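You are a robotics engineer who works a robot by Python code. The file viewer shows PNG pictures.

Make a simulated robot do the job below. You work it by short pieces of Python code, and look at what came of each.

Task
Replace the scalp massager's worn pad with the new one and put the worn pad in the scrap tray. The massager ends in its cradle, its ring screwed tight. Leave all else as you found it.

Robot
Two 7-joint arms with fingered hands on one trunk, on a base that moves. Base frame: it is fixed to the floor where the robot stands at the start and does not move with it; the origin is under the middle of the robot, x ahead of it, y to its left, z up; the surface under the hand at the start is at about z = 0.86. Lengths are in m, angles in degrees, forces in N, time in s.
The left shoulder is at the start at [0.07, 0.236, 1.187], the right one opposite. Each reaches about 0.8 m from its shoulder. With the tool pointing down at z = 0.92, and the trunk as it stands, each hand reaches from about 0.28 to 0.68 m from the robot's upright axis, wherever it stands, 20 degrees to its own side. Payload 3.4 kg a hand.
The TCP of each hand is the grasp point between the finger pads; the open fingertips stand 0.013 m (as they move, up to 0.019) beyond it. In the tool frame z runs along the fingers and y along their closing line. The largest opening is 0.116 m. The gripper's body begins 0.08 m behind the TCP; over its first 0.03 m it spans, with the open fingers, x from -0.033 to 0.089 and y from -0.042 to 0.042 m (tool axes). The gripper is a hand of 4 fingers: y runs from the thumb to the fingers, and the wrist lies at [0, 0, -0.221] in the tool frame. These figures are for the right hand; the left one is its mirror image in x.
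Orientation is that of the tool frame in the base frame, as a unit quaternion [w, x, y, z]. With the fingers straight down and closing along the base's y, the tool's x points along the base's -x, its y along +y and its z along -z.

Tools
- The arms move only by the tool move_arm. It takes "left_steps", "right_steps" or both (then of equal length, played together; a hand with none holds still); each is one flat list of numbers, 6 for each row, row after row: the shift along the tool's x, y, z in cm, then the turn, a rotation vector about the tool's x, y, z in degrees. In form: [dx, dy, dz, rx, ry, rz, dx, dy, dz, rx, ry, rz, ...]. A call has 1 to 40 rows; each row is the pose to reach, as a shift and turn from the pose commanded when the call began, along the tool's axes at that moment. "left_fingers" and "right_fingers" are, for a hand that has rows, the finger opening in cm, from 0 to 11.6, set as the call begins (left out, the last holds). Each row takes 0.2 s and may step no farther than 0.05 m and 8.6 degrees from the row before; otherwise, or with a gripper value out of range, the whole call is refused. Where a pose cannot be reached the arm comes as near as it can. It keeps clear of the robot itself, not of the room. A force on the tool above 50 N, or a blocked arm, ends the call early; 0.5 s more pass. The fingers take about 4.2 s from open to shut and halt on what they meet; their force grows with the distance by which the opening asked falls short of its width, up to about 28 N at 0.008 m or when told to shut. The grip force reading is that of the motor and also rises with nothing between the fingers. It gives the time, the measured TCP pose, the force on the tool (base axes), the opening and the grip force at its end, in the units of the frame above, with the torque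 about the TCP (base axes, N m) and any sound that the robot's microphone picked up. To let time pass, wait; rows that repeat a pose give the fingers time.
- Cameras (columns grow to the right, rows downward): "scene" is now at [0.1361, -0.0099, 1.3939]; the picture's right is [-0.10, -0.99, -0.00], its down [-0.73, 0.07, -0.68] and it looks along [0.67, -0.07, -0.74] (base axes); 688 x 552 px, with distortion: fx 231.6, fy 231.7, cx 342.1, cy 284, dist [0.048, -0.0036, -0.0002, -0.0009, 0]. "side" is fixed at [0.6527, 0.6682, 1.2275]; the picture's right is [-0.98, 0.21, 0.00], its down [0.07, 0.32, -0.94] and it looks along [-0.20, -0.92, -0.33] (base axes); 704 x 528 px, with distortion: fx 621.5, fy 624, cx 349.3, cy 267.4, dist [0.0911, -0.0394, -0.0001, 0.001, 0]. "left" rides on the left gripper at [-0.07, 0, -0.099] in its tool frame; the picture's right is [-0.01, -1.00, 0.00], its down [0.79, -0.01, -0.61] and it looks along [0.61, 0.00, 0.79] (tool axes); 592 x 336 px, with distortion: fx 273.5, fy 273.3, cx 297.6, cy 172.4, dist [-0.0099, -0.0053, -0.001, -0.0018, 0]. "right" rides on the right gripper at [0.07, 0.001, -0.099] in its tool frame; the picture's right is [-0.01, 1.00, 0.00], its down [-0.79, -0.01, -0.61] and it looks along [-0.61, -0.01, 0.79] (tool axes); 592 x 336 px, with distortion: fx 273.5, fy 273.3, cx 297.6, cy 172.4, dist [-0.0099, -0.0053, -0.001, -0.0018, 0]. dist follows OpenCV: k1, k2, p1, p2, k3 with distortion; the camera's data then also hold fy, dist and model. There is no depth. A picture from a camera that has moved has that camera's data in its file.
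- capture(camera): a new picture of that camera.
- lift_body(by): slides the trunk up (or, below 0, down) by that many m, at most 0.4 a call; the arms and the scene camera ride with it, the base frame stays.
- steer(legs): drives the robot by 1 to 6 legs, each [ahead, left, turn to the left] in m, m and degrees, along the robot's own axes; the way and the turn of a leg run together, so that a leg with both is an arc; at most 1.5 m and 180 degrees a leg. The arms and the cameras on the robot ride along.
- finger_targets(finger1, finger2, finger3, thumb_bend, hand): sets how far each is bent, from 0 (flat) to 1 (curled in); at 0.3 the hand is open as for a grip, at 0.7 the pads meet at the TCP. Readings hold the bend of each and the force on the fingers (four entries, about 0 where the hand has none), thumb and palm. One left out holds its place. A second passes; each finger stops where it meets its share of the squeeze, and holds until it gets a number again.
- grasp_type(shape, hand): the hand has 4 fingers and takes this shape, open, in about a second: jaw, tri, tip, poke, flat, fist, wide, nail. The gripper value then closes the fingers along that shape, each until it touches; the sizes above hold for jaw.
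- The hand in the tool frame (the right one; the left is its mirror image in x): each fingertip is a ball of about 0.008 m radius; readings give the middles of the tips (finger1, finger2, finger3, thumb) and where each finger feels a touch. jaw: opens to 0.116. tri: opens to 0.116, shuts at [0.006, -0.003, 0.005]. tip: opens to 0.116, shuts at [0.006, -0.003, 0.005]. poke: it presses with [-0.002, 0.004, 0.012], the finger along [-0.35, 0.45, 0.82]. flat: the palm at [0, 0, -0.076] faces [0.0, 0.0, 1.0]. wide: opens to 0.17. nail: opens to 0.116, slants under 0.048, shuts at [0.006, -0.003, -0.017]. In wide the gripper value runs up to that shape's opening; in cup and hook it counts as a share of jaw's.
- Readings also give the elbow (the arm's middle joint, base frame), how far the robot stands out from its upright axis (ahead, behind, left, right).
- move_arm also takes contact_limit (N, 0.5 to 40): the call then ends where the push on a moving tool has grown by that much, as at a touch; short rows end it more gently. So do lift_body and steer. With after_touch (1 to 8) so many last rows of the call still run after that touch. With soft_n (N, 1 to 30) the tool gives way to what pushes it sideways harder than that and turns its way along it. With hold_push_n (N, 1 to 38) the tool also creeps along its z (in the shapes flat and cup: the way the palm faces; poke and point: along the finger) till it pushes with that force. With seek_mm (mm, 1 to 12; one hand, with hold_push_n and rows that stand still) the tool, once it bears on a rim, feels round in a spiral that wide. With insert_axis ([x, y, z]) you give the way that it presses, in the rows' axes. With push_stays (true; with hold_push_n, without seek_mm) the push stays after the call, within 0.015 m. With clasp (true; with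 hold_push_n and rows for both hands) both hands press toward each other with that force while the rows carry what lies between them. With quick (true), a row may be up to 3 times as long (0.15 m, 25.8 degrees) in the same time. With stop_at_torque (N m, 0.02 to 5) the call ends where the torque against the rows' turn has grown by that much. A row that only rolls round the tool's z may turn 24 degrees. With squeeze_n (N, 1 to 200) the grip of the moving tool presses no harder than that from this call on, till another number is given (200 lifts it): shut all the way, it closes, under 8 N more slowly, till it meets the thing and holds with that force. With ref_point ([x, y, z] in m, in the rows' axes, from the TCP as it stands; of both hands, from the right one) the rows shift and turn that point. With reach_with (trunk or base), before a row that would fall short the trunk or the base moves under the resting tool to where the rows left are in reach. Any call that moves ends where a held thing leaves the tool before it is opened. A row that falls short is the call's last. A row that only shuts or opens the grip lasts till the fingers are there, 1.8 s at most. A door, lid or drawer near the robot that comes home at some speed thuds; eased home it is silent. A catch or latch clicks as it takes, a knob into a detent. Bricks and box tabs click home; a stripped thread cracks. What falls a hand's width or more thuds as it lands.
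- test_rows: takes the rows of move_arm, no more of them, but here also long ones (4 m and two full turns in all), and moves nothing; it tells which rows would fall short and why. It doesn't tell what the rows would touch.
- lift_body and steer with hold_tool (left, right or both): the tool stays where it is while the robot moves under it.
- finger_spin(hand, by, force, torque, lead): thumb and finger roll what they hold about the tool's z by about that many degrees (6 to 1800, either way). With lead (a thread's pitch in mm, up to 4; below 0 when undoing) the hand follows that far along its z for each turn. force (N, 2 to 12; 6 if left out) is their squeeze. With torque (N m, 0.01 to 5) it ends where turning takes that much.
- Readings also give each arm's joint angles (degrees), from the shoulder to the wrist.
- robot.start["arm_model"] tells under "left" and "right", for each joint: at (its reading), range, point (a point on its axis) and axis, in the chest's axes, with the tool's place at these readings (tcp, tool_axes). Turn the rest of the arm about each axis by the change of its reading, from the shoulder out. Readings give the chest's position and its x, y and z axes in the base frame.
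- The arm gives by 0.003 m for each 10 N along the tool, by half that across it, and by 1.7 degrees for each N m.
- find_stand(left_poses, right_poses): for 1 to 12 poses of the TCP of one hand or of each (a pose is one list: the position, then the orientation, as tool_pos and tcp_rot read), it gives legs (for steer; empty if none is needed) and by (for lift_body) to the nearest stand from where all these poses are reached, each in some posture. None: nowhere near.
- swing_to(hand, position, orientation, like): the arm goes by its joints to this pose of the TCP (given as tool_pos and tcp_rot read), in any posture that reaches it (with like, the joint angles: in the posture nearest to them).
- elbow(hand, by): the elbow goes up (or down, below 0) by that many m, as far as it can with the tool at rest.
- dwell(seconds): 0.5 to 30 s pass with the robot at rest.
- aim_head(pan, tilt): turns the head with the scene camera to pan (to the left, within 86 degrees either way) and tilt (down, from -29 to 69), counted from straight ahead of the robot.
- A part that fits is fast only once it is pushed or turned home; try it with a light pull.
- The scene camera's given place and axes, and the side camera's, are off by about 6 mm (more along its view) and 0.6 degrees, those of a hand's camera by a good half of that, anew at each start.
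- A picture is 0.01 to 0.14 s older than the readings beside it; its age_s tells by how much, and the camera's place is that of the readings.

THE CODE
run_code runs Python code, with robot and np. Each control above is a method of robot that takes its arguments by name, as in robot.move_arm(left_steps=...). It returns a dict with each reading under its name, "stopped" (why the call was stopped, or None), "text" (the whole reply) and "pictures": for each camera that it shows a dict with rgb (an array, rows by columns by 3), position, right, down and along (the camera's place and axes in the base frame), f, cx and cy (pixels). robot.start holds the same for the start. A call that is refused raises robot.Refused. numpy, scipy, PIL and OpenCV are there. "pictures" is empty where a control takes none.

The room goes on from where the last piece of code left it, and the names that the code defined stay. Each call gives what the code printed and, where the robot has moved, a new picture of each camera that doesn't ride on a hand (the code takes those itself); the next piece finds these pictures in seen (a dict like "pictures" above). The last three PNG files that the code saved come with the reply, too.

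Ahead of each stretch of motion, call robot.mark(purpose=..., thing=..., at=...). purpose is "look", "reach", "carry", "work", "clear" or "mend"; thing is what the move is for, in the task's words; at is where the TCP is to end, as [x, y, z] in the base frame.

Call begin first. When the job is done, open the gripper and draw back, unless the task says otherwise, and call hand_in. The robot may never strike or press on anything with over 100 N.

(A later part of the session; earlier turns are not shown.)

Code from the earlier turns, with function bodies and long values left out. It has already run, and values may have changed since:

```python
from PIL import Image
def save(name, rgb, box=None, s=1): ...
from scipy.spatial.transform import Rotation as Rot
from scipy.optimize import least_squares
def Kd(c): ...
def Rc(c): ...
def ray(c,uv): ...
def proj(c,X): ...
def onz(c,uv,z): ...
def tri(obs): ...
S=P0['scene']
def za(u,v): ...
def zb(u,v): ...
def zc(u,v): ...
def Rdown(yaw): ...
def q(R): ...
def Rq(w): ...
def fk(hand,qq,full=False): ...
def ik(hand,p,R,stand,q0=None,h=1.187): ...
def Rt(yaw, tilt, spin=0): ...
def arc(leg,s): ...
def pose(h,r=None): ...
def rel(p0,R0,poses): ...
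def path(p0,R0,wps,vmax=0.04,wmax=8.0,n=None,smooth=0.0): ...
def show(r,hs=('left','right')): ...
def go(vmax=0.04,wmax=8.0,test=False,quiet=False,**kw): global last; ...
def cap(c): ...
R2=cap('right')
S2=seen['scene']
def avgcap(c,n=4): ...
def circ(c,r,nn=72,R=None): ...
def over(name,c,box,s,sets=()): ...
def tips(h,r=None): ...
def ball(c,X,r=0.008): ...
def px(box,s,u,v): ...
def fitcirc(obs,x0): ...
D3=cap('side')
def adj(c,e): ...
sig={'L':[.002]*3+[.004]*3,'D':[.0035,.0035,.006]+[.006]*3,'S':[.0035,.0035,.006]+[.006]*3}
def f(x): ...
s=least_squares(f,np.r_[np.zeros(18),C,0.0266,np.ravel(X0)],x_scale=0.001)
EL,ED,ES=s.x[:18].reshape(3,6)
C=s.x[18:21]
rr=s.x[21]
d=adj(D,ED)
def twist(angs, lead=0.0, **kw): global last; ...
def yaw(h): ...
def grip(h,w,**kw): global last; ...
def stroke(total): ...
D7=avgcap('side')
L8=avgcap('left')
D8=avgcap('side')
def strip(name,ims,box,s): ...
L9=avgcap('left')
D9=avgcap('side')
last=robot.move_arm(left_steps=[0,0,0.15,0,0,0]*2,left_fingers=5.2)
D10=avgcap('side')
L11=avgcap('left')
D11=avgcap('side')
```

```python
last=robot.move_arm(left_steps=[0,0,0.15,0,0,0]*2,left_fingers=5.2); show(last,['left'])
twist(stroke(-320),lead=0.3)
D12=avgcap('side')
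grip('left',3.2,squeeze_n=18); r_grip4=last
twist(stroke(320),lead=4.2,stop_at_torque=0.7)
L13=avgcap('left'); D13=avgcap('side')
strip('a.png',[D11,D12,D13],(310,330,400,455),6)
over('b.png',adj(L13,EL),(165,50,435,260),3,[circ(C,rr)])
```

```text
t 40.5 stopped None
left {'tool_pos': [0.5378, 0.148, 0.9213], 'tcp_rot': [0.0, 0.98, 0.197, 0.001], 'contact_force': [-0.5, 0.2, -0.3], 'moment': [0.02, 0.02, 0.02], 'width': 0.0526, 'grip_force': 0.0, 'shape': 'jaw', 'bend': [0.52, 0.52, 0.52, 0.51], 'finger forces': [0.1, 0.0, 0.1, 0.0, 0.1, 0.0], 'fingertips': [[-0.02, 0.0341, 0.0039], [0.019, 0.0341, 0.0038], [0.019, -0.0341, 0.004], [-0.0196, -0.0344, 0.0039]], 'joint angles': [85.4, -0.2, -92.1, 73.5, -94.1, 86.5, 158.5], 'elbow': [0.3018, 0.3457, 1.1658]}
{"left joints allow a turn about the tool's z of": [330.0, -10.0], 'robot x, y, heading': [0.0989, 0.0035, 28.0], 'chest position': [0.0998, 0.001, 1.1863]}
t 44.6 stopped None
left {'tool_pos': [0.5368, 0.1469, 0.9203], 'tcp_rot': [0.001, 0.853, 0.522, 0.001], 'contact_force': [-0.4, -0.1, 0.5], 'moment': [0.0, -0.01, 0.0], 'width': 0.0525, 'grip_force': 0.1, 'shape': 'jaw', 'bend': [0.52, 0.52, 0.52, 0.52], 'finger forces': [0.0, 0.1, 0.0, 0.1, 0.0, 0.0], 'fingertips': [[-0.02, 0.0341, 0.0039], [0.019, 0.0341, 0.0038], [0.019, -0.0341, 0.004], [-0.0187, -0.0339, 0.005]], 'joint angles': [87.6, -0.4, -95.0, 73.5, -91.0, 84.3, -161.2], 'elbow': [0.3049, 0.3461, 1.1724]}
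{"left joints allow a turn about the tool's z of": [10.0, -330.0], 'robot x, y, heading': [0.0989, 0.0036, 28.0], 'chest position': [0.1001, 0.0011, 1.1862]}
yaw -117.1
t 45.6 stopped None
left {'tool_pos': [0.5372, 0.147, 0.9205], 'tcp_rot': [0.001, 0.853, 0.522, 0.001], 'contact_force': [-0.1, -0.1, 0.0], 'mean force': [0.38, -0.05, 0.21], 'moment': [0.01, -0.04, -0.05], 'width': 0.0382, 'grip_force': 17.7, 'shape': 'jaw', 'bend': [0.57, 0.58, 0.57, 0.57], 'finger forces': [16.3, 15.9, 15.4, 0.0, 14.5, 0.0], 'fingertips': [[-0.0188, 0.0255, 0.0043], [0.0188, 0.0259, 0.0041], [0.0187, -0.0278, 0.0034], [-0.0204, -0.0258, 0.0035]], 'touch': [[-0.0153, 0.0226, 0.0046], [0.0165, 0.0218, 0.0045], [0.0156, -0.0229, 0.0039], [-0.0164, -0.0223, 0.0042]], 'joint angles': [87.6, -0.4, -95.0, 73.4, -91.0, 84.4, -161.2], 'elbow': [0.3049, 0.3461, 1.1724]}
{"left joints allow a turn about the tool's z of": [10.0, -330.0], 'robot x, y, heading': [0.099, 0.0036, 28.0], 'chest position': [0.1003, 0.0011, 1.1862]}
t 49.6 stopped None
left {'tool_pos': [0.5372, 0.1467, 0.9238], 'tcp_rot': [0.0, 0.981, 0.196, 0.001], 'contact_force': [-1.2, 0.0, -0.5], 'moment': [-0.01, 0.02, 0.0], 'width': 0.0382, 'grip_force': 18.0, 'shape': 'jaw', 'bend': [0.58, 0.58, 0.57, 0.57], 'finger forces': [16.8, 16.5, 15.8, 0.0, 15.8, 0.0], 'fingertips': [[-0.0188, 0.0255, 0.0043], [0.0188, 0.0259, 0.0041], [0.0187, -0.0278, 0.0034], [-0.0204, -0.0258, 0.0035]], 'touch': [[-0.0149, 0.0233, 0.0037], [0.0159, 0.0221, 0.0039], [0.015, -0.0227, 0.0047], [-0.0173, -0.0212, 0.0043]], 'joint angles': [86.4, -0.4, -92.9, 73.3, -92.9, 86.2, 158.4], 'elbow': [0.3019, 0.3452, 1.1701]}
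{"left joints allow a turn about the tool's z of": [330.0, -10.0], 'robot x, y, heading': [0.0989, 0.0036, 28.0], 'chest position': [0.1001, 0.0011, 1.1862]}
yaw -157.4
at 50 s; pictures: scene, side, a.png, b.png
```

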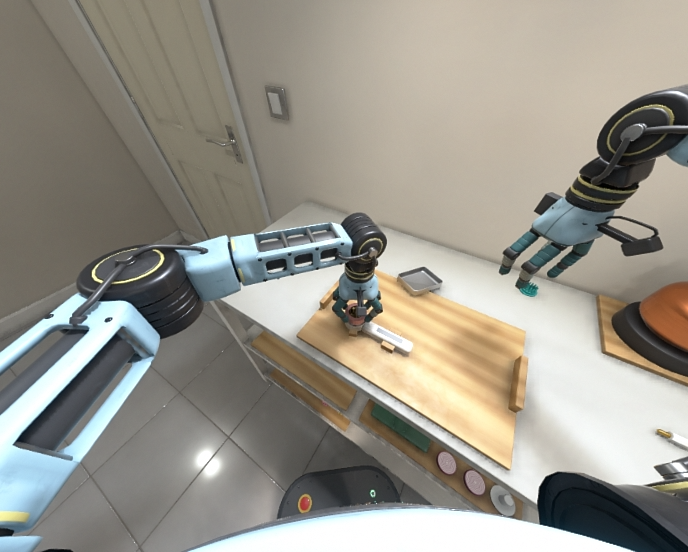

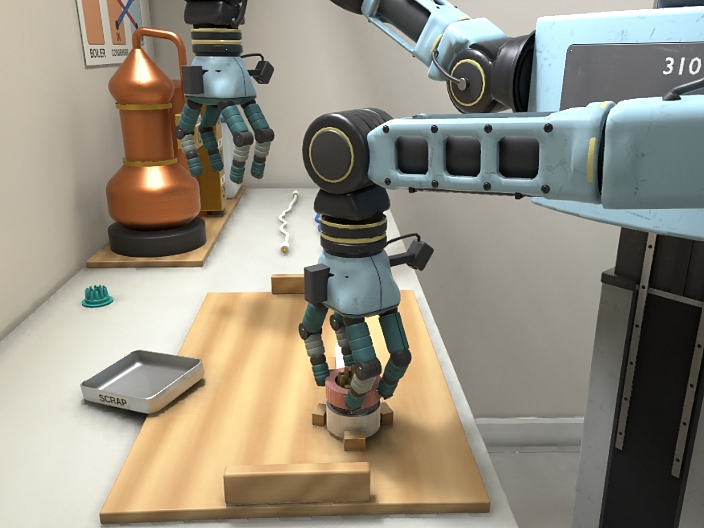

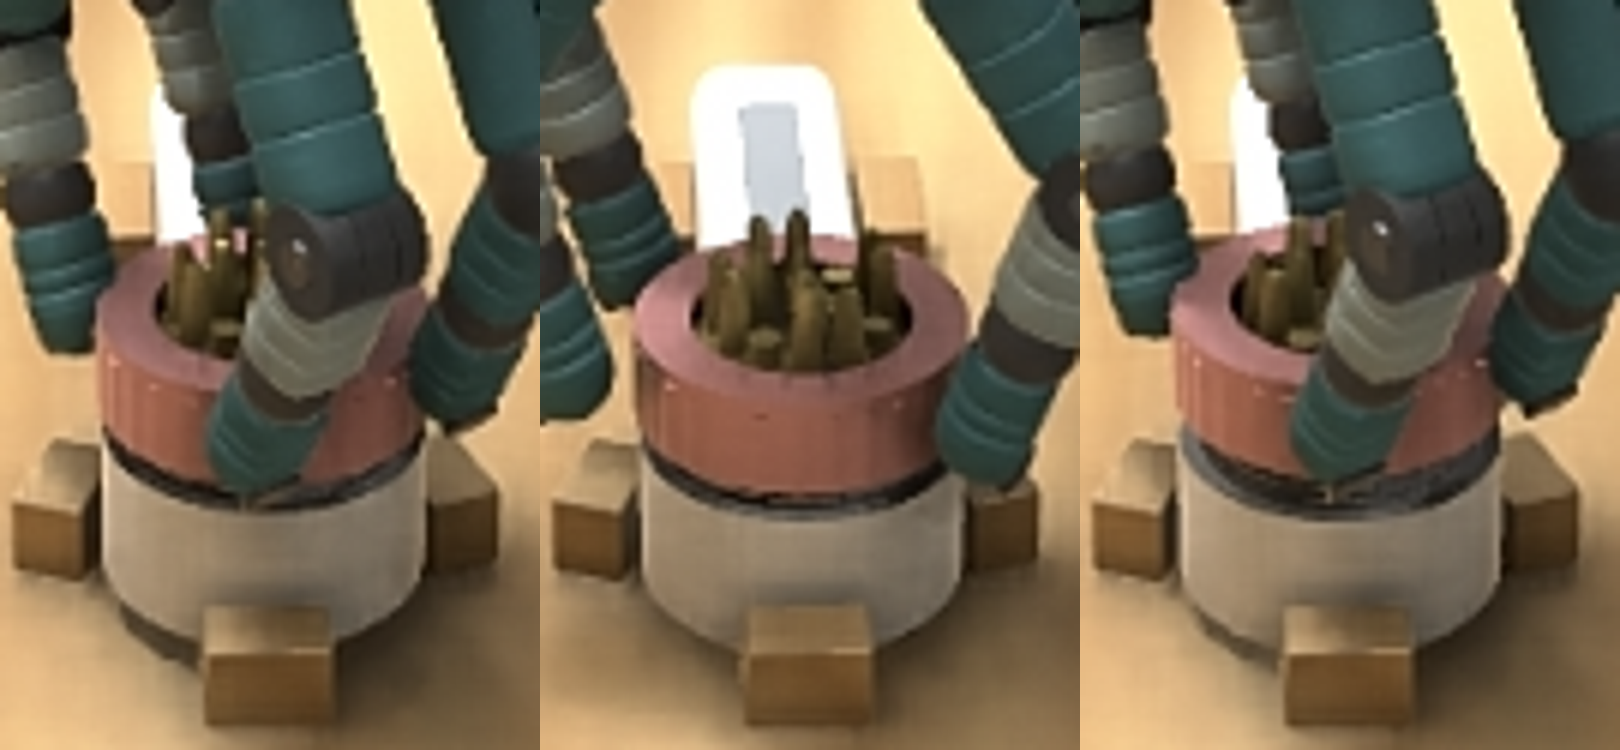

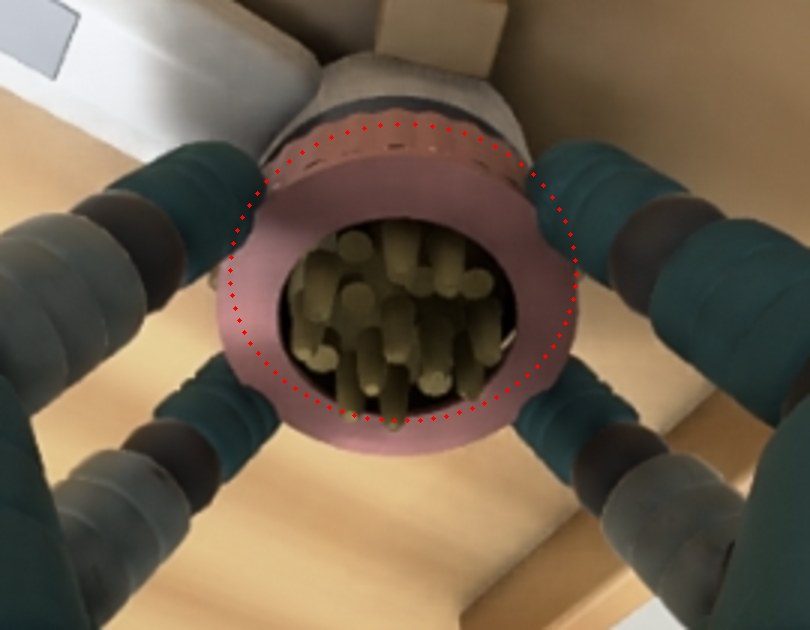

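```python
r_free=last
robot.mark(purpose='carry',thing="massager's ring",at=[0.43,0.33,0.99])
last=robot.move_arm(left_steps=[0,0,-0.3,0,0,0, 0,0,-0.7,0,0,0]); show(last,['left'])
D14=avgcap('side'); L14=avgcap('left')
strip('a.png',[D13,D14],(310,330,400,455),6)
```

```text
t 50.5 stopped None
left {'tool_pos': [0.5375, 0.1478, 0.9307], 'tcp_rot': [0.0, 0.981, 0.195, 0.001], 'contact_force': [0.2, 0.4, -0.3], 'moment': [-0.01, 0.01, 0.01], 'width': 0.0386, 'grip_force': 17.8, 'shape': 'jaw', 'bend': [0.58, 0.58, 0.57, 0.57], 'finger forces': [17.7, 16.7, 16.5, 0.0, 16.2, 0.0], 'fingertips': [[-0.0188, 0.0255, 0.0043], [0.0188, 0.0259, 0.0041], [0.0187, -0.0278, 0.0034], [-0.0204, -0.0258, 0.0035]], 'touch': [[-0.0155, 0.0225, 0.004], [0.0157, 0.0219, 0.0035], [0.0154, -0.0225, 0.0042], [-0.0177, -0.0225, 0.0041]], 'joint angles': [87.0, -0.3, -92.4, 73.6, -92.5, 86.8, 158.4], 'elbow': [0.3018, 0.3454, 1.1694]}
{"left joints allow a turn about the tool's z of": [330.0, -10.0], 'robot x, y, heading': [0.0989, 0.0036, 28.0], 'chest position': [0.1001, 0.0011, 1.1862]}
at 51 s; pictures: scene, side, a.png
```

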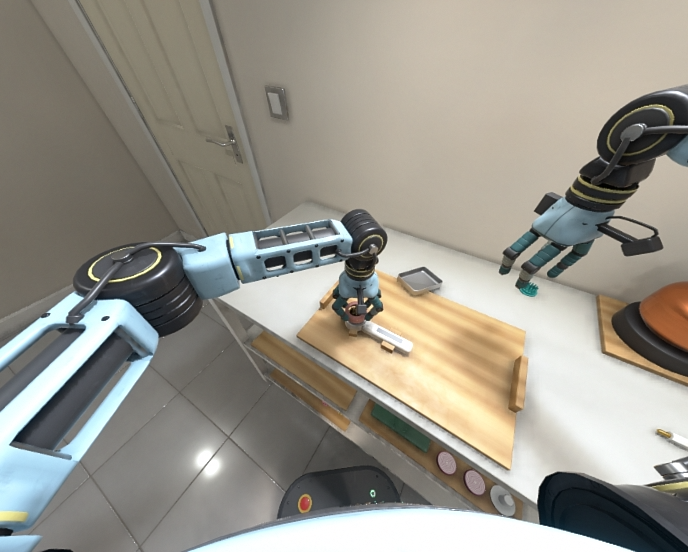

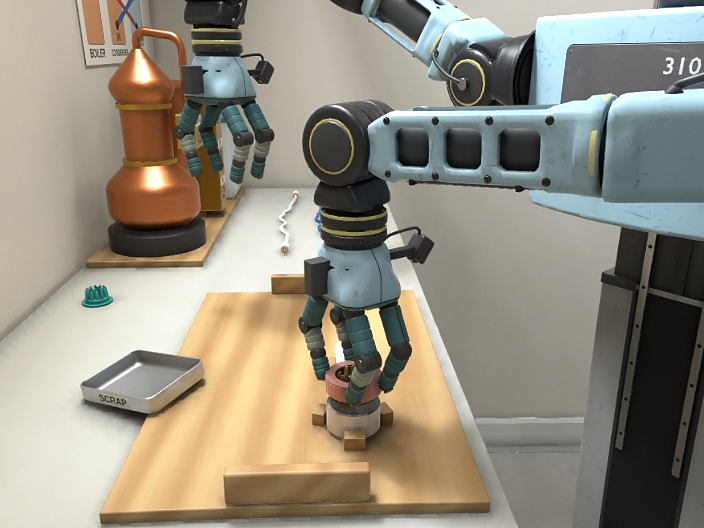

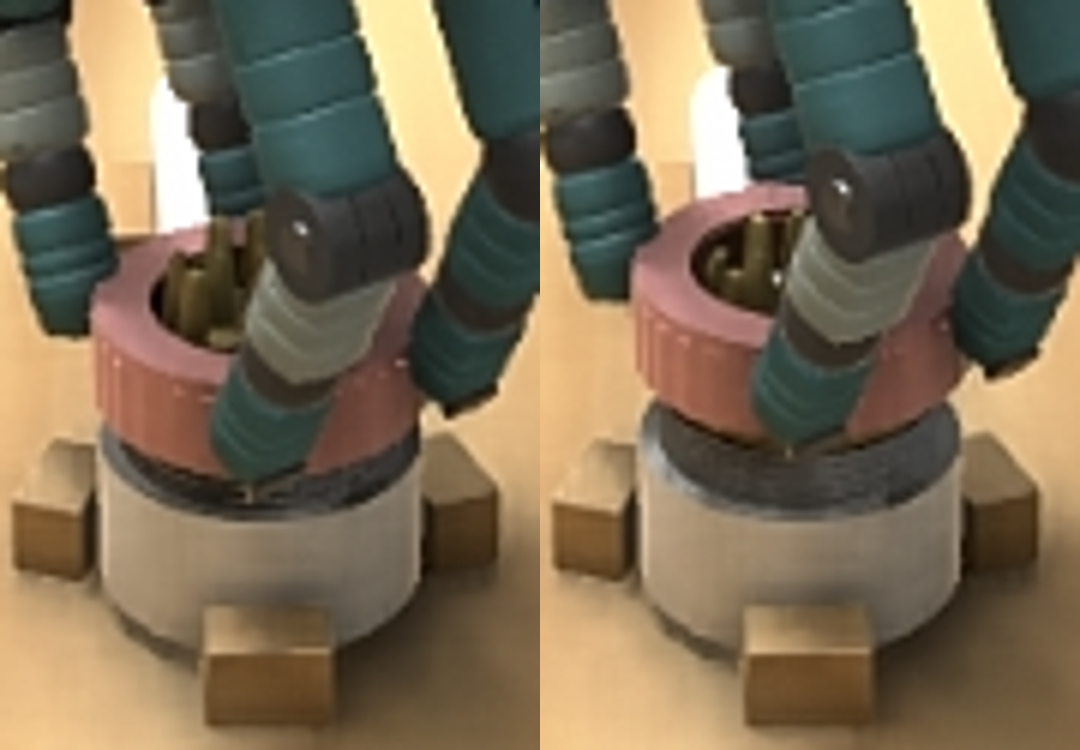

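```python
pp=np.array([0.019,0,0.004])
def pinch(X,R): return (np.array(X)-R.apply(pp),R)
pl,Rl=pose('left'); pr,Rr=pose('right')
up=[(pl+[0,0,d],Rl) for d in (0.007,0.017,0.029)]
Lp=up+path(up[-1][0],Rl,[([0.52,0.166,0.975],Rl),([0.385,0.30,0.985],Rl)],n=8)
RW=Rt(94,8)
Rp=path(pr,Rr,[pinch([0.545,0.09,1.005],Rt(88,7)),pinch([0.537,0.148,0.968],RW)],n=15)
Lp+= [Lp[-1]]*(len(Rp)-len(Lp))
rowsL=rel(pl,Rl,Lp); rowsR=rel(pr,Rr,Rp)
print(np.abs(np.diff(np.reshape(rowsL,(-1,6)),axis=0)).max(0),np.abs(np.diff(np.reshape(rowsR,(-1,6)),axis=0)).max(0))
print(robot.test_rows(left_steps=rowsL,right_steps=rowsR)['text'])
s2=adj(S2,ES); s0=adj(S,ES)
print('new pad flange',tri([(d,px((70,270),14,386,437)),(s0,px((375,218),20,362,328)),(R2,zc(217,195))]))
later=[pinch([0.537,0.148,0.924],RW),pinch([0.537,0.148,0.96],RW),pinch([0.75,0.025,0.95],Rt(45,8)),pinch([0.75,0.025,0.895],Rt(45,8)),pinch([0.75,0.025,0.95],Rt(45,8)),pinch([0.84,-0.27,0.93],Rt(-5,12)),pinch([0.84,-0.27,0.875],Rt(-5,12))]
print(robot.test_rows(left_steps=rel(pl,Rl,Lp+[Lp[-1]]*len(later)),right_steps=rel(pr,Rr,Rp+later))['text'])
```

```text
[1.562 3.68  1.2   0.    0.    0.   ] [1.268 2.727 1.462 0.311 0.67  4.499]
right hand would fall short: row 14, 15 (row 14: joint 1, 2 at its end (1 is at the shoulder); short by 0.015 m and 1.0 degrees; the last pose is in reach with the trunk moved by -0.25 m; with reach_with the robot looks for a place from which the rows are in reach)
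left fingertips at the last pose, as now bent (base frame): [[0.376, 0.268, 0.981], [0.411, 0.283, 0.981], [0.391, 0.331, 0.981], [0.355, 0.315, 0.981]]
right fingertips at the last pose, as now bent (base frame): [[0.501, 0.144, 0.966], [0.498, 0.182, 0.971], [0.57, 0.187, 0.971], [0.573, 0.149, 0.967]]
new pad flange (array([ 0.8409, -0.2752,  0.8637]), array([0.0006, 0.0052, 0.0054]))
right hand would fall short: row 14, 15, 16, 17, 19, 22 (row 14: joint 1, 2 at its end (1 is at the shoulder); short by 0.015 m and 1.0 degrees; another posture of the arm reaches the last pose; with reach_with the robot looks for a place from which the rows are in reach)
left fingertips at the last pose, as now bent (base frame): [[0.376, 0.268, 0.981], [0.411, 0.283, 0.981], [0.391, 0.331, 0.981], [0.355, 0.315, 0.981]]
right fingertips at the last pose, as now bent (base frame): [[0.844, -0.235, 0.874], [0.881, -0.238, 0.882], [0.875, -0.31, 0.882], [0.837, -0.307, 0.875]]
at 51 s; pictures: scene, side
```

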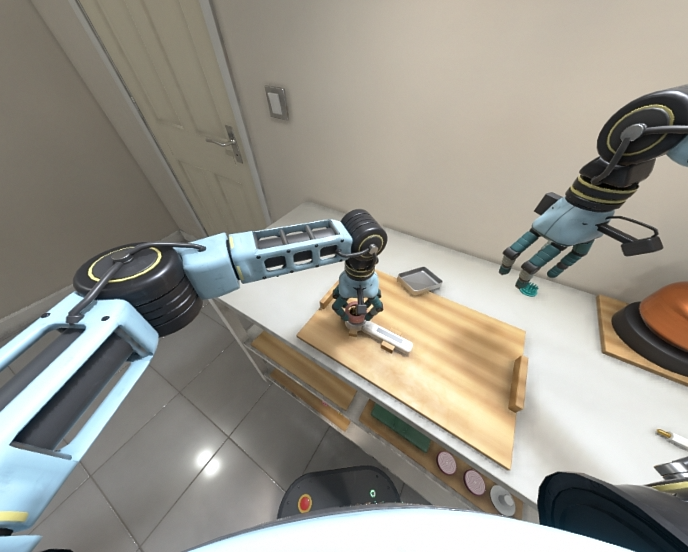

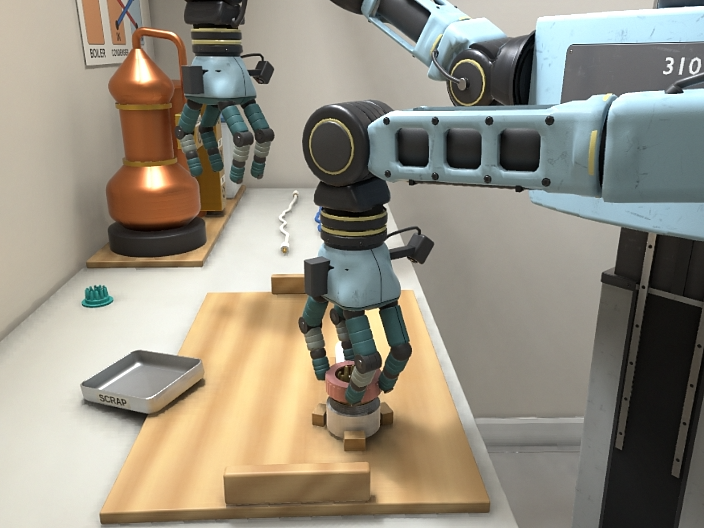

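```python
st=(0.1001,0.0011,28)
Hp,HR=pinch([0.537,0.146,0.995],RW)
q1,e1,e2=ik('right',Hp,HR,st,q0=np.array([85,30,-80,100,-100,85,95.])); print(q1,e1,e2)
q0=np.array(last['right_joint angles'])
Rb=Rot.from_euler('z',28,degrees=True); o=np.array([0.1001,0.0011,1.1862])
for s_ in np.linspace(0,1,11):
    p,R,J=fk('right',q0+(q1-q0)*s_,True)
    print(round(s_,1),(Rb.apply(p)+o).round(3),Rb.apply(R[:,2]).round(2),'elbow',(Rb.apply(J[3])+o).round(3),'wrist',(Rb.apply(J[5])+o).round(3))
qq=q1
for p,R in later:
    qq,a,b_=ik('right',p,R,st,q0=qq); print(qq,a,b_)
```

```text
[ 85.  32. -79. 102. -92.  91.  93.] 0.0 0.0
0.0 [ 0.637 -0.15   1.085] [ 0. -0. -1.] elbow [ 0.416 -0.358  1.33 ] wrist [ 0.636 -0.149  1.306]
0.1 [ 0.642 -0.173  1.068] [-0.01  0.1  -1.  ] elbow [ 0.408 -0.387  1.294] wrist [ 0.644 -0.195  1.288]
0.2 [ 0.642 -0.176  1.043] [-0.04  0.2  -0.98] elbow [ 0.408 -0.403  1.252] wrist [ 0.651 -0.22   1.259]
0.3 [ 0.64  -0.159  1.016] [-0.08  0.28 -0.96] elbow [ 0.416 -0.406  1.21 ] wrist [ 0.658 -0.221  1.227]
0.4 [ 0.635 -0.123  0.993] [-0.13  0.35 -0.93] elbow [ 0.432 -0.396  1.172] wrist [ 0.664 -0.201  1.199]
0.5 [ 0.627 -0.075  0.978] [-0.18  0.38 -0.91] elbow [ 0.453 -0.374  1.142] wrist [ 0.667 -0.16   1.179]
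0.6 [ 0.613 -0.02   0.972] [-0.22  0.38 -0.9 ] elbow [ 0.478 -0.342  1.122] wrist [ 0.663 -0.105  1.171]
0.7 [0.595 0.037 0.974] [-0.24  0.35 -0.9 ] elbow [ 0.503 -0.303  1.116] wrist [ 0.649 -0.041  1.174]
0.8 [0.573 0.088 0.981] [-0.22  0.29 -0.93] elbow [ 0.524 -0.258  1.123] wrist [0.622 0.023 1.187]
0.9 [0.549 0.132 0.99 ] [-0.15  0.22 -0.96] elbow [ 0.539 -0.212  1.142] wrist [0.583 0.084 1.203]
1.0 [0.529 0.166 0.999] [-0.02  0.14 -0.99] elbow [ 0.544 -0.166  1.171] wrist [0.534 0.135 1.218]
[ 79.  32. -84. 101. -99.  84.  92.] 0.0 0.0
[ 82.  32. -81. 102. -96.  88.  92.] 0.0 0.0
[ 82.  42. -80.  69. -98.  85.  99.] 0.0 0.0
[  77.   41.  -81.   67. -100.   79.   99.] 0.0 0.0
[ 82.  42. -79.  69. -99.  85.  99.] 0.0 0.0
[ 79.  62. -78.  48. -99.  77. 108.] 0.0 0.0
[ 73.  60. -78.  44. -97.  70. 107.] 0.0 0.0
at 51 s; pictures: none, as the robot has not moved
```

```python
robot.mark(purpose='carry',thing="massager's ring",at=[0.385,0.30,0.985])
last=robot.move_arm(left_steps=rel(pl,Rl,Lp[:11])); show(last,['left'])
D15=avgcap('side'); L15=avgcap('left'); r_L15=last
if last['stopped'] is None:
    Hp,HR=pinch([0.537,0.147,0.99],RW)
    robot.mark(purpose='reach',thing='worn pad',at=[0.536,0.166,0.931])
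    last=robot.swing_to(hand='right',position=[float(x) for x in Hp],orientation=q(HR),like=[88,32,-77,102,-89,92,92]); show(last,['right'])
R16=avgcap('right'); D16=avgcap('side'); r_16=last
strip('a.png',[D15],(310,340,400,455),8)
save('b.png',R16['rgb'],None,2)
save('c.png',L15['rgb'],None,2)
```

```text
t 53.4 stopped None
left {'tool_pos': [0.3816, 0.2997, 0.9856], 'tcp_rot': [0.002, 0.98, 0.199, 0.0], 'contact_force': [-0.6, 0.5, 0.0], 'moment': [0.03, 0.03, 0.01], 'width': 0.0391, 'grip_force': 18.6, 'shape': 'jaw', 'bend': [0.58, 0.58, 0.57, 0.56], 'finger forces': [18.1, 17.5, 19.0, 0.0, 19.0, 0.0], 'fingertips': [[-0.0188, 0.0255, 0.0043], [0.0188, 0.0259, 0.0041], [0.0187, -0.0278, 0.0034], [-0.019, -0.026, 0.0038]], 'touch': [[-0.0151, 0.0221, 0.0032], [0.0162, 0.0217, 0.004], [0.0151, -0.0227, 0.004], [-0.0165, -0.022, 0.0033]], 'joint angles': [89.3, 46.2, -85.3, 120.6, -88.3, 93.6, 159.3], 'elbow': [0.1492, 0.5012, 1.1853]}
{"left joints allow a turn about the tool's z of": [330.0, -10.0], 'robot x, y, heading': [0.0989, 0.0036, 28.0], 'chest position': [0.0981, 0.0028, 1.1861]}
t 56.7 stopped None
right {'tool_pos': [0.535, 0.165, 0.9969], 'tcp_rot': [-0.048, 0.728, -0.682, -0.052], 'contact_force': [-0.5, 0.8, -0.1], 'moment': [-0.02, 0.01, -0.02], 'width': 0.0552, 'grip_force': 0.1, 'shape': 'tip', 'bend': [0.51, 0.51, 0.51, 0.5], 'finger forces': [0.1, 0.0, 0.0, 0.0, 0.1, 0.1], 'fingertips': [[0.0189, 0.0353, 0.006], [-0.0195, 0.0363, 0.005], [-0.0188, -0.0357, 0.0047], [0.0185, -0.0354, 0.0036]], 'joint angles': [84.9, 32.9, -79.1, 102.6, -92.9, 90.7, 93.5], 'elbow': [0.5433, -0.1678, 1.172]}
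{'robot x, y, heading': [0.0989, 0.0036, 28.0], 'chest position': [0.0995, 0.0027, 1.1877]}
at 57 s; pictures: scene, side, a.png, b.png, c.png
```

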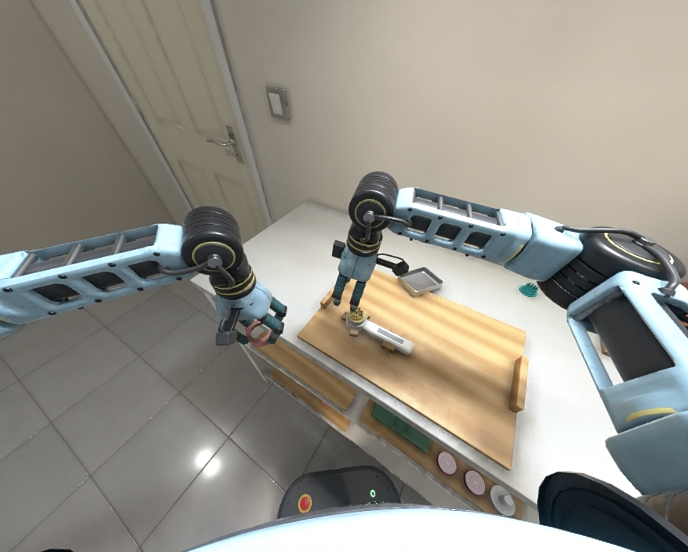

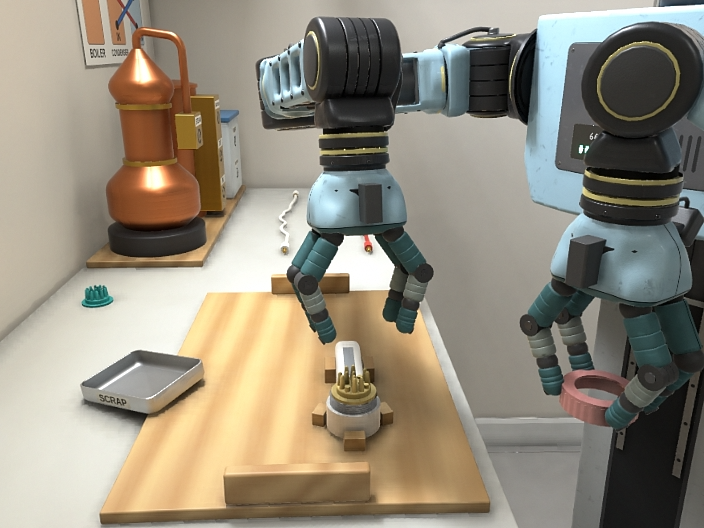

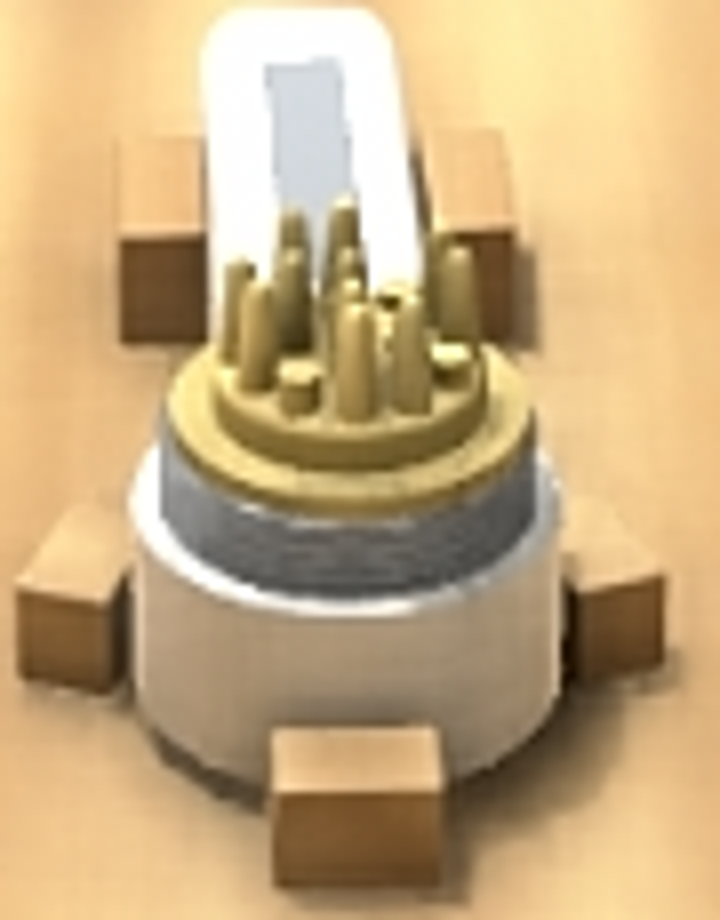

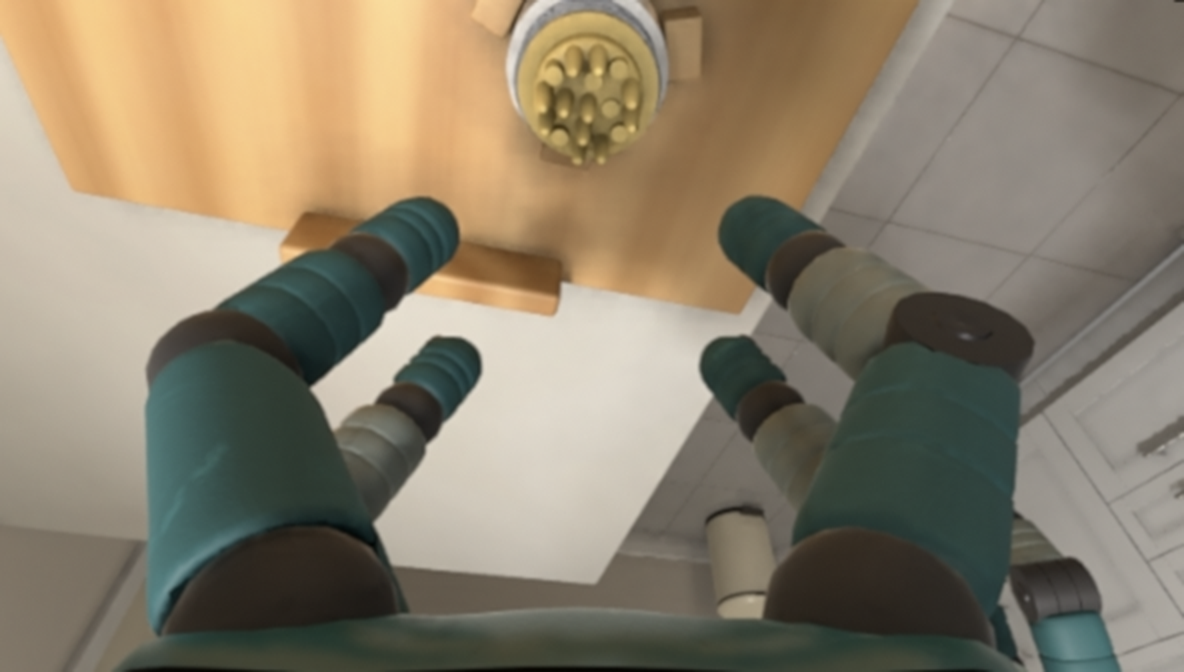

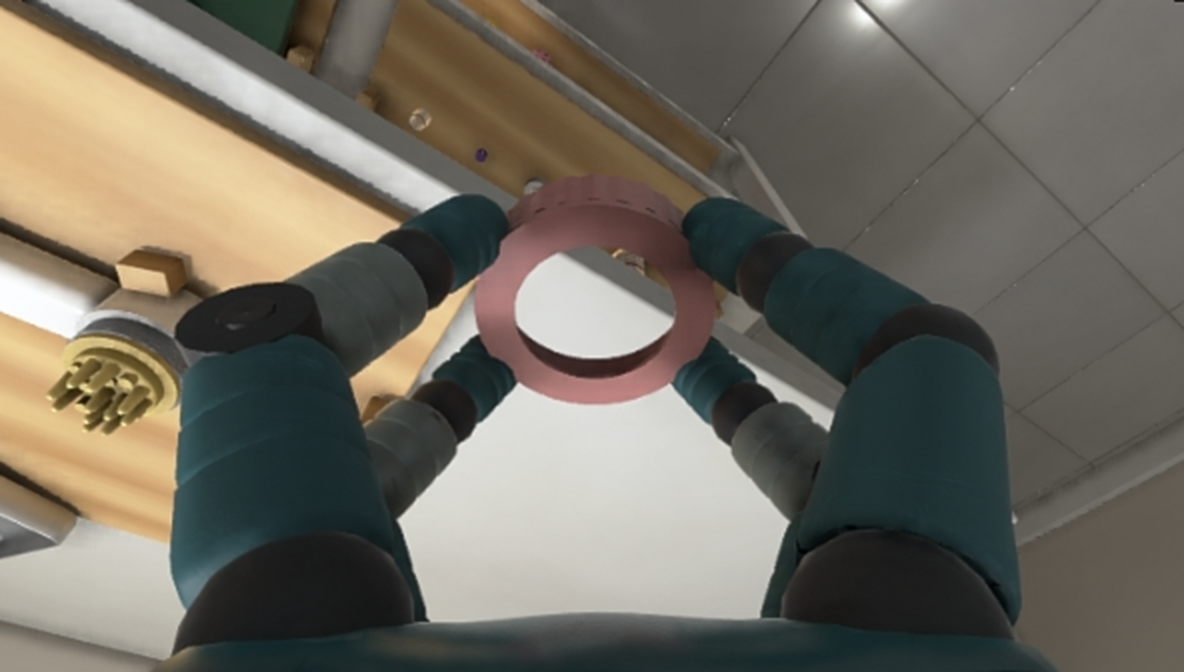

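```python
def padsets(c0):
    c0=np.array(c0); return [circ(c0,0.022),circ(c0+[0,0,0.0045],0.0165),circ(c0+[0,0,0.0205],0.013,24)]
PW=np.array([0.5372,0.1475,0.9135])
over('a.png',R16,(240,0,350,100),9,padsets(PW))
d16=adj(D16,ED)
over('b.png',d16,(295,290,425,455),6,padsets(PW)+[np.vstack([ball(d16,t) for t in tips('right')])])
over('c.png',R16,(170,80,430,230),4,[np.vstack([ball(R16,t) for t in tips('right')])])
```

```text
at 57 s; pictures: a.png, b.png, c.png
```

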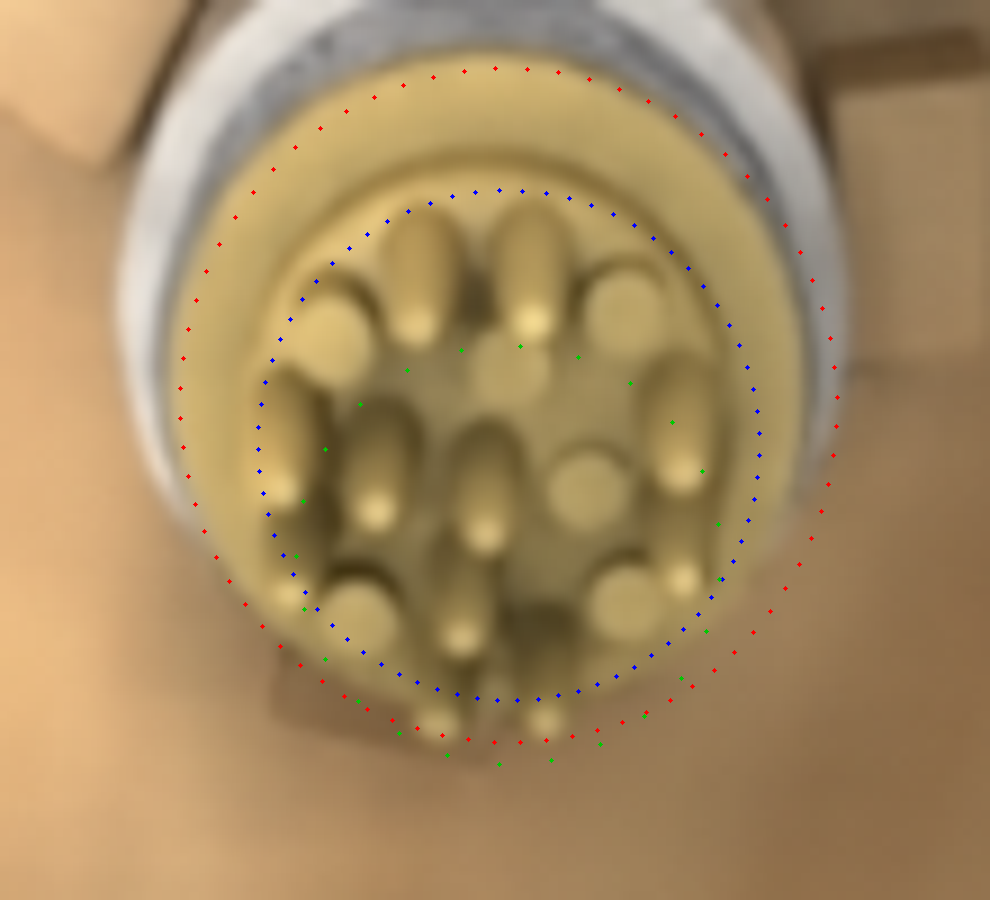

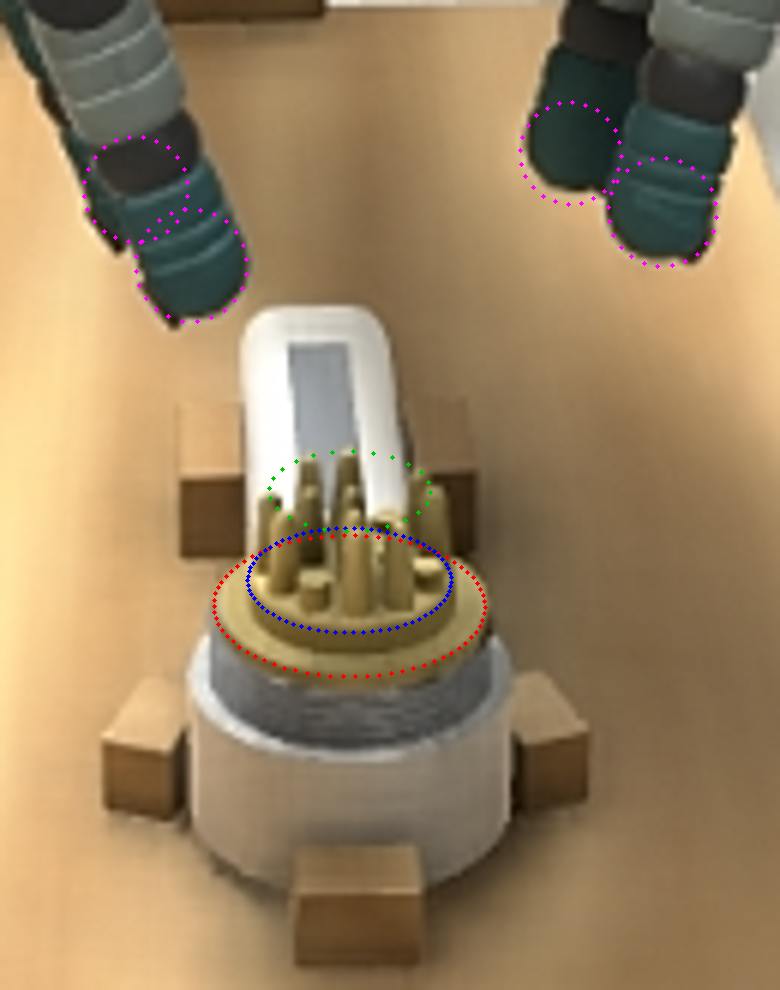

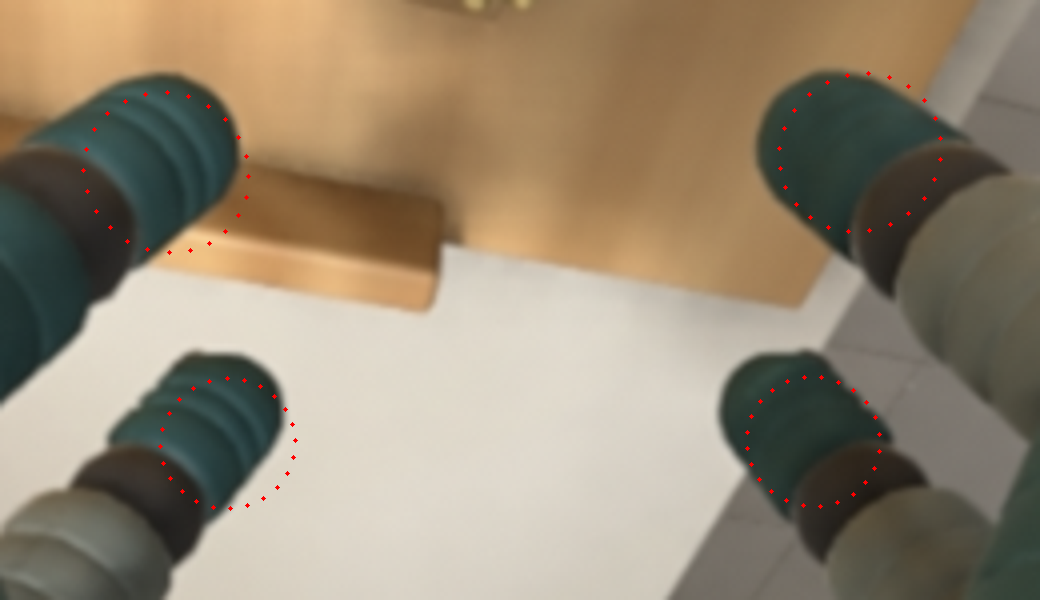

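```python
PW=np.array([0.5370,0.1477,0.913])
bR=(240,0)
oR=[px(bR,9,*p) for p in [(487,52),(171,375),(801,370),(265,150),(708,148),(760,530),(210,535)]]
kn=[(R16,s.x[22:25],zc(741,314),1.5),(R16,s.x[28:31],zc(73,190),1.5),(R2,s.x[31:34],zc(385,4),2.0),(R16,[0.537,0.1477,0.9331],px(bR,9,486,540),1.0)]
for X,dv in zip(tips('right',r_16),[(-5,-1),(-6,-5),(-3,-5),(-2.5,-4)]): kn.append((R16,X,proj(R16,X)[0]+dv,2.5))
def fR(e):
    res=list(e/np.array(sig['L']))
    c=adj(R16,e); res+=[(np.linalg.norm(onz(c,uv,PW[2])[:2]-PW[:2])-0.0216)/0.0008 for uv in oR]
    for c,X,uv,sg in kn: res+=list((proj(adj(c,e),X)[0]-uv)/sg)
    return res
sR=least_squares(fR,np.zeros(6),x_scale=0.001); ER=sR.x; print(ER.round(4),sR.cost)
robot.mark(purpose='reach',thing='worn pad',at=[float(x) for x in pinch([0.537,0.1477,0.9245],RW)[0]])
go(right=[pinch([0.537,0.1477,0.9245],RW)],vmax=0.02,right_fingers=4.4)
R17=avgcap('right'); D17=avgcap('side'); r_17=last
print(tips('right').round(4))
c=adj(R17,ER); over('a.png',c,(190,40,400,230),5,padsets(PW)+[np.vstack([ball(c,t) for t in tips('right')])])
c=adj(D17,ED); over('b.png',c,(295,320,425,455),6,padsets(PW)+[np.vstack([ball(c,t) for t in tips('right')])])
```

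```text
[ 0.0014  0.0013 -0.002   0.008  -0.006   0.0091] 20.85882316018127
t 58.4 stopped None
right {'tool_pos': [0.5373, 0.1655, 0.9306], 'tcp_rot': [-0.047, 0.731, -0.678, -0.051], 'contact_force': [0.5, 0.1, -0.1], 'moment': [0.01, 0.0, 0.01], 'width': 0.0437, 'grip_force': 0.1, 'shape': 'tip', 'bend': [0.55, 0.55, 0.55, 0.54], 'finger forces': [0.0, 0.1, 0.0, 0.0, 0.0, 0.0], 'fingertips': [[0.0186, 0.0299, 0.0048], [-0.0188, 0.0301, 0.005], [-0.0181, -0.0304, 0.0054], [0.0186, -0.0298, 0.0038]], 'joint angles': [78.8, 33.4, -83.3, 102.1, -99.2, 84.3, 91.8], 'elbow': [0.5396, -0.1699, 1.1456]}
{"right joints allow a turn about the tool's z of": [80.0, -260.0], 'robot x, y, heading': [0.0989, 0.0036, 28.0], 'chest position': [0.0995, 0.0027, 1.1877]}
[[0.5088 0.1455 0.9233]
 [0.5058 0.1825 0.9283]
 [0.5662 0.1864 0.9277]
 [0.5684 0.1499 0.9242]]
at 58 s; pictures: scene, side, a.png, b.png
```

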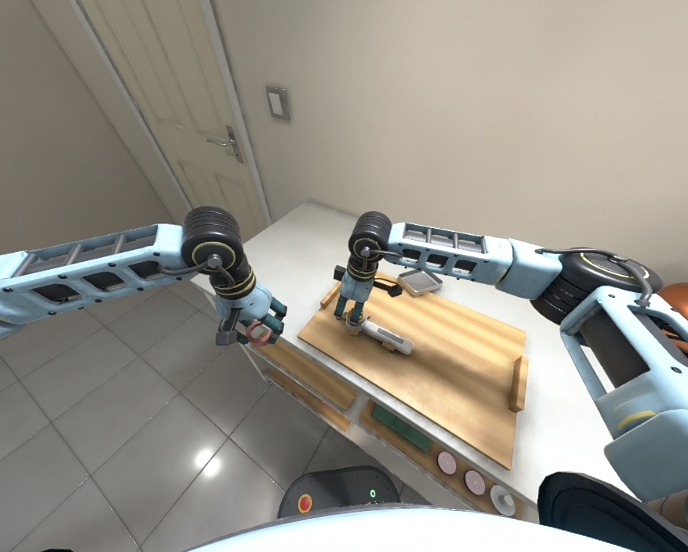

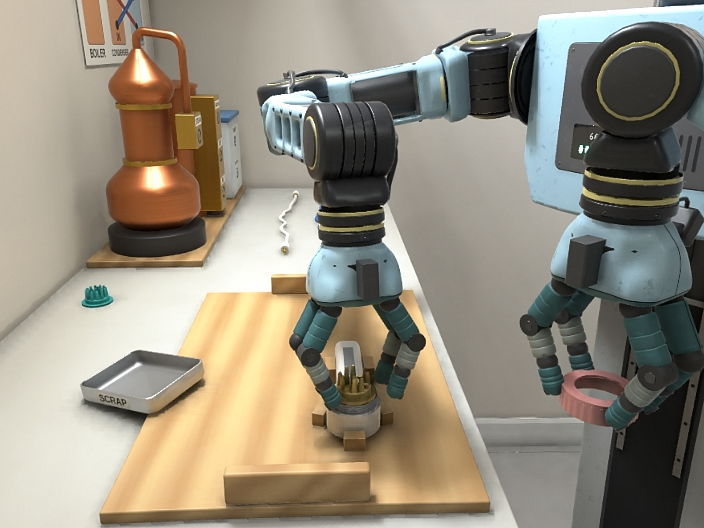

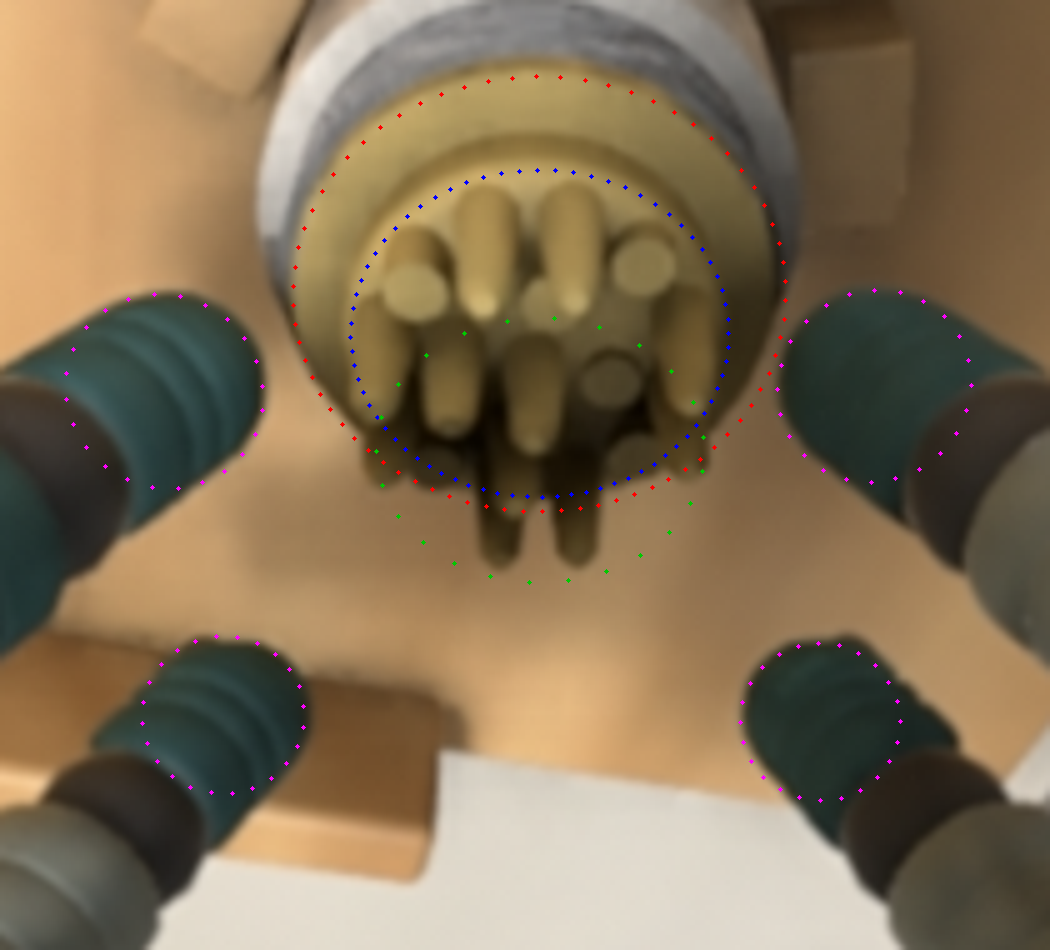

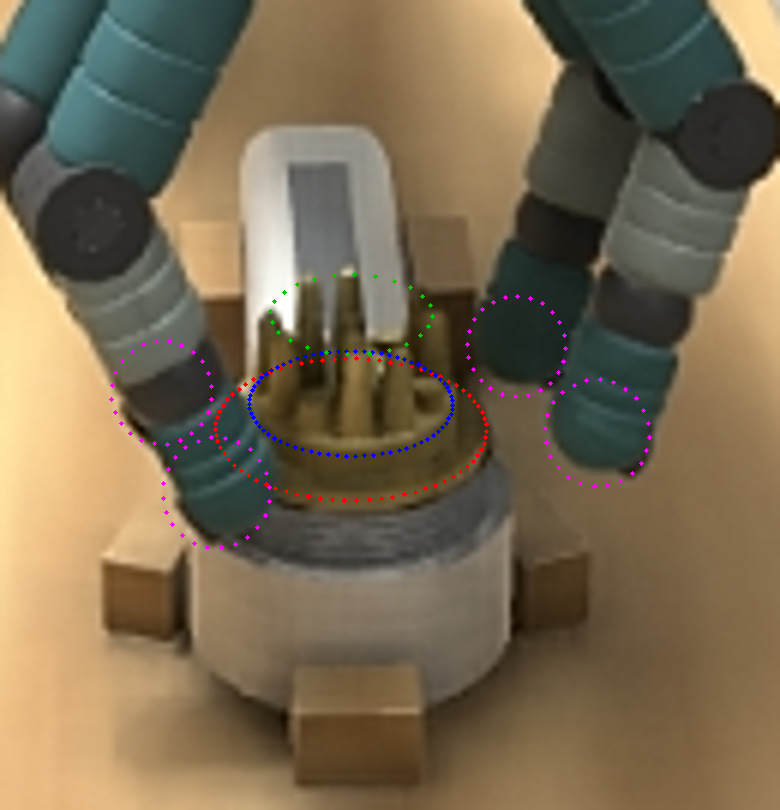

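```python
last=robot.move_arm(right_steps=[0.03,0.12,0.03,0,0,0]*5,right_fingers=2.0,squeeze_n=6); show(last,['right'])
R18=avgcap('right'); D18=avgcap('side'); r_18=last
c=adj(R18,ER); over('a.png',c,(190,20,400,230),4,padsets(PW))
c=adj(D18,ED); over('b.png',c,(295,320,425,455),6,[])
# tray
bt=(70,335)
for nm,ud,us,ur in [('near',(478,378),(490,233),None),('right',(788,150),(590,170),zc(586,345)),('far',(402,92),(503,125),zc(598,421)),('left',(66,303),(402,190),None)]:
    ob=[(d,px(bt,6,*ud)),(s0,zb(*us))]+([(adj(R2,ER),ur)] if ur else [])
    print(nm,tri(ob))
print('near bottom',onz(d,px(bt,6,478,470),0.875))
```

```text
t 59.5 stopped None
right {'tool_pos': [0.5351, 0.1658, 0.9309], 'tcp_rot': [-0.047, 0.731, -0.679, -0.051], 'contact_force': [0.3, 0.1, -0.3], 'mean force': [0.26, -0.06, -0.01], 'moment': [0.0, 0.02, -0.01], 'width': 0.0273, 'grip_force': 6.5, 'shape': 'tip', 'bend': [0.6, 0.68, 0.68, 0.59], 'finger forces': [5.2, 0.0, 0.1, 0.1, 5.3, 0.0], 'fingertips': [[0.0187, 0.0222, 0.0041], [-0.0196, 0.0112, 0.0022], [-0.0187, -0.0117, 0.002], [0.0191, -0.0219, 0.0041]], 'touch': [[0.0204, 0.0159, 0.0056], None, None, [0.0178, -0.0168, 0.0034]], 'joint angles': [78.8, 33.4, -83.4, 102.4, -99.3, 84.3, 92.2], 'elbow': [0.5396, -0.1699, 1.1456]}
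{"right joints allow a turn about the tool's z of": [80.0, -260.0], 'robot x, y, heading': [0.0989, 0.0036, 28.0], 'chest position': [0.0995, 0.0027, 1.1877]}
near (array([0.7371, 0.0328, 0.8592]), array([0.0058, 0.0058]))
right (array([ 0.7235, -0.0398,  0.8927]), array([0.0439, 0.0158, 0.0319]))
far (array([0.7697, 0.0048, 0.914 ]), array([0.0182, 0.0148, 0.0217]))
left (array([0.7786, 0.086 , 0.8939]), array([0.0265, 0.0265]))
near bottom [0.73531831 0.08231031 0.875     ]
at 60 s; pictures: scene, side, a.png, b.png
```

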